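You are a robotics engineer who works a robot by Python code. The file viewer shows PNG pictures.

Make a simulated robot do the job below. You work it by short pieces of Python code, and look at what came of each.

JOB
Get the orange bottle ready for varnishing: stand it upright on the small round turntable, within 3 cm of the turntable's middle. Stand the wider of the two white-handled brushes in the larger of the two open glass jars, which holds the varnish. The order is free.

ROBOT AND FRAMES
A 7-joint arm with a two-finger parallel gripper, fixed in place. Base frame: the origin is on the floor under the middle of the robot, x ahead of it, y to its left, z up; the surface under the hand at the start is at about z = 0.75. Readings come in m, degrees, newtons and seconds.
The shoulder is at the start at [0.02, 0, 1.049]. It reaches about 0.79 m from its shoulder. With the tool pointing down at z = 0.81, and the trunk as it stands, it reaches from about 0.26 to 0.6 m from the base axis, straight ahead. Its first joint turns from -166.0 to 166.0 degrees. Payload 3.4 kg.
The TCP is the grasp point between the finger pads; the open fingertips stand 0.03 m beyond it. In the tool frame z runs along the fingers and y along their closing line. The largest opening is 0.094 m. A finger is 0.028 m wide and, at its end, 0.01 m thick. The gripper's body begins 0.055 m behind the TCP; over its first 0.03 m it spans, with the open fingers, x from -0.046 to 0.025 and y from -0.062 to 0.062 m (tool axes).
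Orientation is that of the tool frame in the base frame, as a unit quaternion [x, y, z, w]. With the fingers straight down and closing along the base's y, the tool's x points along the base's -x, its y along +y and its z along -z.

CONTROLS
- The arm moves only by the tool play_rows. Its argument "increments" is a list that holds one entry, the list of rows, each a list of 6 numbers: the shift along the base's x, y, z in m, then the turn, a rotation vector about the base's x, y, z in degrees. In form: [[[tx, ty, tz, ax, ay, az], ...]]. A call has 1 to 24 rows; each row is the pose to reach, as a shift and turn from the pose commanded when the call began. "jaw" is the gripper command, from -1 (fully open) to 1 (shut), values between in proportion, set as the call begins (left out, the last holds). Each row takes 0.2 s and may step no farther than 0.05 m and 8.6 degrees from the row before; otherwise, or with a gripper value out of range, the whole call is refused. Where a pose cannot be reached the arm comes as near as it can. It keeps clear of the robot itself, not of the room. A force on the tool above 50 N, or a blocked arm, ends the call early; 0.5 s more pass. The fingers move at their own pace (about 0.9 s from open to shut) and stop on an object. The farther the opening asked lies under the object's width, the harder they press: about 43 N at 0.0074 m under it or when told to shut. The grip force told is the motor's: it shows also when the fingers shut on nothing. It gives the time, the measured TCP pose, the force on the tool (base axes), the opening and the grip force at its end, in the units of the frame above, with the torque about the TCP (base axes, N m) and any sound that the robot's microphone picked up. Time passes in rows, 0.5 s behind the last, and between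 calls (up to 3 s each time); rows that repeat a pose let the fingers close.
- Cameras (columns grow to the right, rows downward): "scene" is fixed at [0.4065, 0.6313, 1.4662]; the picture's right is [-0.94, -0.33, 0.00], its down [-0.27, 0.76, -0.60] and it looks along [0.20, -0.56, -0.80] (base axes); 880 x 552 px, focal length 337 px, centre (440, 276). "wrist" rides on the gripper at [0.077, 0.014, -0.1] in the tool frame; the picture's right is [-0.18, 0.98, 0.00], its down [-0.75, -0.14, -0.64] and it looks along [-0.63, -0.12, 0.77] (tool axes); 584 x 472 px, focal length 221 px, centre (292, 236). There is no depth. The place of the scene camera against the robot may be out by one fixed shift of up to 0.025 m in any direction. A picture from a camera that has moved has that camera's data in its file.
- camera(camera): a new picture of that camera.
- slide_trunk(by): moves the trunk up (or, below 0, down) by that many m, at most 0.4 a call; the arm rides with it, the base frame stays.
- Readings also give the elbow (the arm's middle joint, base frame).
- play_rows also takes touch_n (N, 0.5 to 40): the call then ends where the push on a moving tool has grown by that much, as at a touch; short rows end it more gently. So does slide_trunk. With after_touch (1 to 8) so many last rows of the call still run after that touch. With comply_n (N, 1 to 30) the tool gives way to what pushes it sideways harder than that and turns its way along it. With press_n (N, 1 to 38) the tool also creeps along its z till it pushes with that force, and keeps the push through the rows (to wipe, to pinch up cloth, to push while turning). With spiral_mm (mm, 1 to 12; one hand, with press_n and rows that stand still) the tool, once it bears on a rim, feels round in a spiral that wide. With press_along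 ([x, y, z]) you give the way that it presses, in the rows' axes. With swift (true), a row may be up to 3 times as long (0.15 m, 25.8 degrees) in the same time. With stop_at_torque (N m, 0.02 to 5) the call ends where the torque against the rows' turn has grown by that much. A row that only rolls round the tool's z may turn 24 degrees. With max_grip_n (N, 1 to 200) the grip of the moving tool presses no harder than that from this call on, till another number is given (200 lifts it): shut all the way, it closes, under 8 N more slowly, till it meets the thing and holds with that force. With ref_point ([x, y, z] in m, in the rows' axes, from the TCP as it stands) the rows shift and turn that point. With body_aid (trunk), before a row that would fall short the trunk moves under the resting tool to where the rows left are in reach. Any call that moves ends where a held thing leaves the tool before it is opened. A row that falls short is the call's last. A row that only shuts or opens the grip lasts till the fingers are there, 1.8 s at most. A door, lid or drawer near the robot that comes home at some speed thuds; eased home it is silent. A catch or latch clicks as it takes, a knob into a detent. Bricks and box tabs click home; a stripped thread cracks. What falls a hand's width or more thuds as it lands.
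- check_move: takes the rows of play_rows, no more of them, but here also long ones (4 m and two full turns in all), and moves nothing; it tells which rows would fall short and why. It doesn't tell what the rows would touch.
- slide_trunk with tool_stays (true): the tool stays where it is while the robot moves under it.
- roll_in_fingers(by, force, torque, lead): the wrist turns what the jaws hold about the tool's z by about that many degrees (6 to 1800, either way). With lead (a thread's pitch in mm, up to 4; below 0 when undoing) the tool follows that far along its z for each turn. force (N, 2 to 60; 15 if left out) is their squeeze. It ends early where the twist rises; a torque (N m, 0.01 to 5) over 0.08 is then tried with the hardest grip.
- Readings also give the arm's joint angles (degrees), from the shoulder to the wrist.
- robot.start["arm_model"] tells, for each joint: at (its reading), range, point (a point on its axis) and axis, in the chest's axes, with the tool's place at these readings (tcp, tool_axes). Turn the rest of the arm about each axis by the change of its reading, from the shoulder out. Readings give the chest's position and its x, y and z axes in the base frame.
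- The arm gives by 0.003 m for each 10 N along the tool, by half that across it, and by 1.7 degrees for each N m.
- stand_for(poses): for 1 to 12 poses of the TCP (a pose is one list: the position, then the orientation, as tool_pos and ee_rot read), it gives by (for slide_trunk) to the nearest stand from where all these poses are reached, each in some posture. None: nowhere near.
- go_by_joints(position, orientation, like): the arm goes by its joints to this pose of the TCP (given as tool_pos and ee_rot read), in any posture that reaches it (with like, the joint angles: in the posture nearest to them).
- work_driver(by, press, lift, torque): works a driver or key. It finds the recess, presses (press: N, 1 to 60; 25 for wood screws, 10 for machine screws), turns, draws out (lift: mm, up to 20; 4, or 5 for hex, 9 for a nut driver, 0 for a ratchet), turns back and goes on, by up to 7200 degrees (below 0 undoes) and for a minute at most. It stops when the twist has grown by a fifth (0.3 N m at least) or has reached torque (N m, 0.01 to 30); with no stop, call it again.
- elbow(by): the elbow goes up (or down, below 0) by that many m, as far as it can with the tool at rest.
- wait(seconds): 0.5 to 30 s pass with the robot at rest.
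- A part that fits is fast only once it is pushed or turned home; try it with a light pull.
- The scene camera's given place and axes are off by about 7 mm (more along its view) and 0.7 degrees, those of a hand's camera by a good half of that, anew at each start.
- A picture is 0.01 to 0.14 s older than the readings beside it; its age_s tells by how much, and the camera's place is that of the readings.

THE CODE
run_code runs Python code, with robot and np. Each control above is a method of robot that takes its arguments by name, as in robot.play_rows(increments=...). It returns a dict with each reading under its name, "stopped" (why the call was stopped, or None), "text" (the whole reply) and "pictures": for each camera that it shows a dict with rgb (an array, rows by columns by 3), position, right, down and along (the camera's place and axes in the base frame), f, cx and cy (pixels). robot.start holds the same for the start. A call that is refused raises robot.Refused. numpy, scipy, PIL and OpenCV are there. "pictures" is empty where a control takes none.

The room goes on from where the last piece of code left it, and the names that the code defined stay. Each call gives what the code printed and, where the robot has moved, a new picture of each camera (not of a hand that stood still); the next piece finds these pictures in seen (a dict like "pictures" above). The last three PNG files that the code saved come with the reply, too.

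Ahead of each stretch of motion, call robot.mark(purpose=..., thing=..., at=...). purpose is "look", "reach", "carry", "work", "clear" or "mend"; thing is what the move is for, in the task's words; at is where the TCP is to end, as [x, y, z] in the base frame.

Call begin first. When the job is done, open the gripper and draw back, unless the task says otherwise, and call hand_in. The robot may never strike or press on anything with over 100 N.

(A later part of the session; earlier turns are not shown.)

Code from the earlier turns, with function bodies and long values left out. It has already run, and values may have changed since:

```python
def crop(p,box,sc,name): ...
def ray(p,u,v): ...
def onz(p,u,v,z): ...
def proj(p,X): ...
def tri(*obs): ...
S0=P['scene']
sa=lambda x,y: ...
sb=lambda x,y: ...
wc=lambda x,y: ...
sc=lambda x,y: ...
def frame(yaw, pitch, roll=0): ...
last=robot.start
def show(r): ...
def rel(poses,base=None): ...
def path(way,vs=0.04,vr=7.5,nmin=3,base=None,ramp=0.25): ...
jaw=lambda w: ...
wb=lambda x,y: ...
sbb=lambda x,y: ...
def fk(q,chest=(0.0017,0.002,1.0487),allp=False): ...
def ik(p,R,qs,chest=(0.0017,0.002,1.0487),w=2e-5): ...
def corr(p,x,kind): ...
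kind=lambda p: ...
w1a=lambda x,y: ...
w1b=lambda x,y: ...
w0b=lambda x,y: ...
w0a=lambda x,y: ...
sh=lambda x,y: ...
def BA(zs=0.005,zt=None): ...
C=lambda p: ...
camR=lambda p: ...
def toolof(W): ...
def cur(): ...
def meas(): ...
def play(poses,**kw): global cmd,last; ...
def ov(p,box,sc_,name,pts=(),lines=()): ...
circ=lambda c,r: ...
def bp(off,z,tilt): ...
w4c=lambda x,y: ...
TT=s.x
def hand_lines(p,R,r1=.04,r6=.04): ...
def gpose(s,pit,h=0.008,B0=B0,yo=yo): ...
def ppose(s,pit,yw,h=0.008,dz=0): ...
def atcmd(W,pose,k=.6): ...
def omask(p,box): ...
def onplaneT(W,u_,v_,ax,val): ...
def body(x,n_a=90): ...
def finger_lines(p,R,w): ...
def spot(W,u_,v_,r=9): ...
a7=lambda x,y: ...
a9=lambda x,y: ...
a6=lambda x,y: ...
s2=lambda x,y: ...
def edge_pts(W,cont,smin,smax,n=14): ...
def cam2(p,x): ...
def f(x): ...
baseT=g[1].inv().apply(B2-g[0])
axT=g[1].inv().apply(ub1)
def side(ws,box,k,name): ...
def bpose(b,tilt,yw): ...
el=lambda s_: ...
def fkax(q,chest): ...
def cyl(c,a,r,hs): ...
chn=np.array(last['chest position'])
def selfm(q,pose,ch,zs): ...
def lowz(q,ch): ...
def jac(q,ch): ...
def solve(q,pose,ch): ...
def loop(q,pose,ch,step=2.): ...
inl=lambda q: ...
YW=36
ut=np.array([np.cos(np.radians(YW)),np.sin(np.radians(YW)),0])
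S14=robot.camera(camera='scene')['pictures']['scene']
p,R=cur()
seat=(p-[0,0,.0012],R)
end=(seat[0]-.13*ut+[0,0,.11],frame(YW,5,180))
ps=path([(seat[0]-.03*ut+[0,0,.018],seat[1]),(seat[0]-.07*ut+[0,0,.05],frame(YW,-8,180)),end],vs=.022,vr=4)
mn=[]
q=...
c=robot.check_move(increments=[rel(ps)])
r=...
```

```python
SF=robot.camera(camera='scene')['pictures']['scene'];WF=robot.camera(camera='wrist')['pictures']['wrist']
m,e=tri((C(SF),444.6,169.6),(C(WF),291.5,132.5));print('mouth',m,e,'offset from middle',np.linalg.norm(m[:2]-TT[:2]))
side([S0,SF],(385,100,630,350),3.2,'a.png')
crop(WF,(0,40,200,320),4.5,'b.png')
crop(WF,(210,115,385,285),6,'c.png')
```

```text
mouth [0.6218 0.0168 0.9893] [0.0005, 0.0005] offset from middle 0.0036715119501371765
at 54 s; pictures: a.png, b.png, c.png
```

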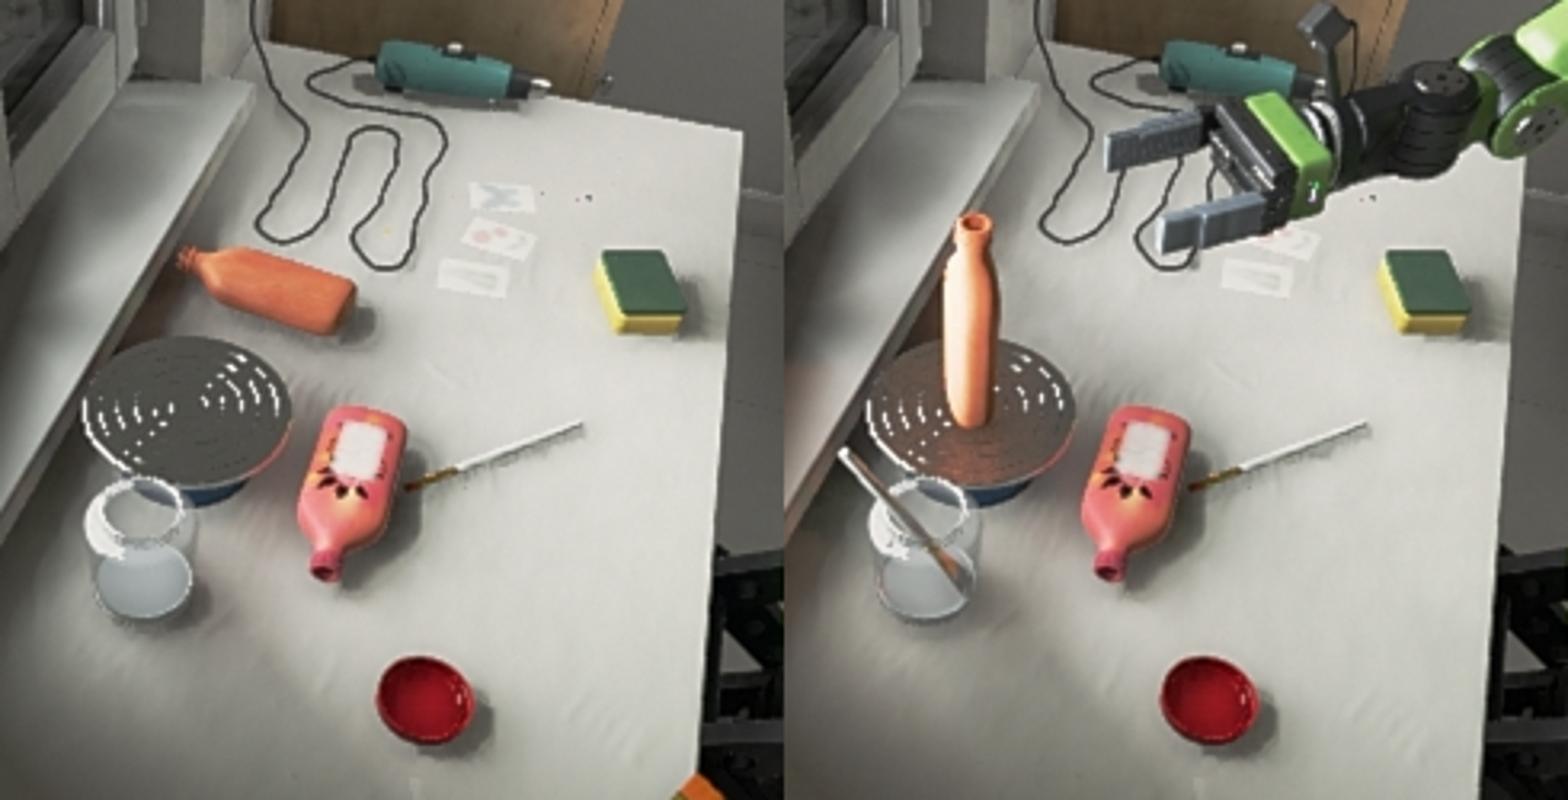

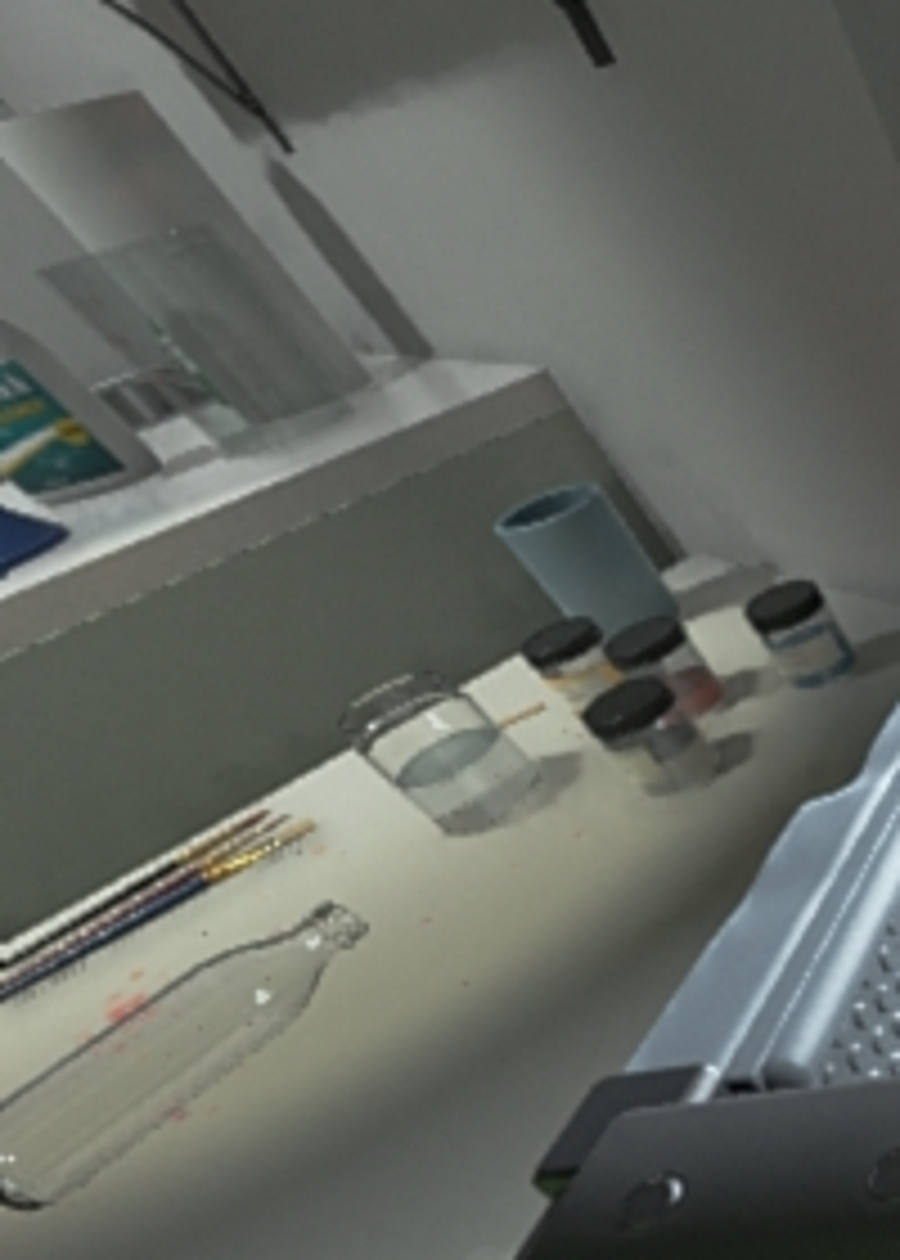

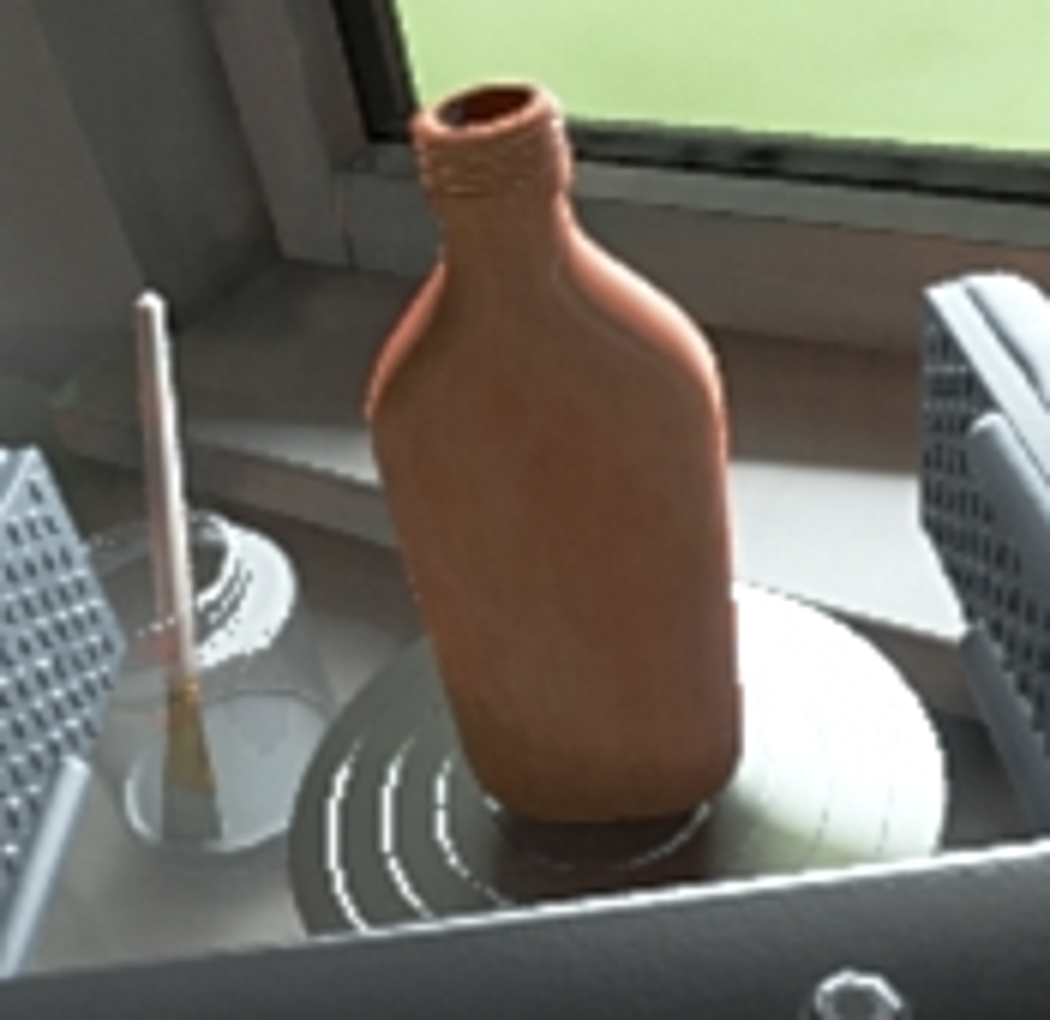

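Request:
hand_in()

```text
Handed in.
```

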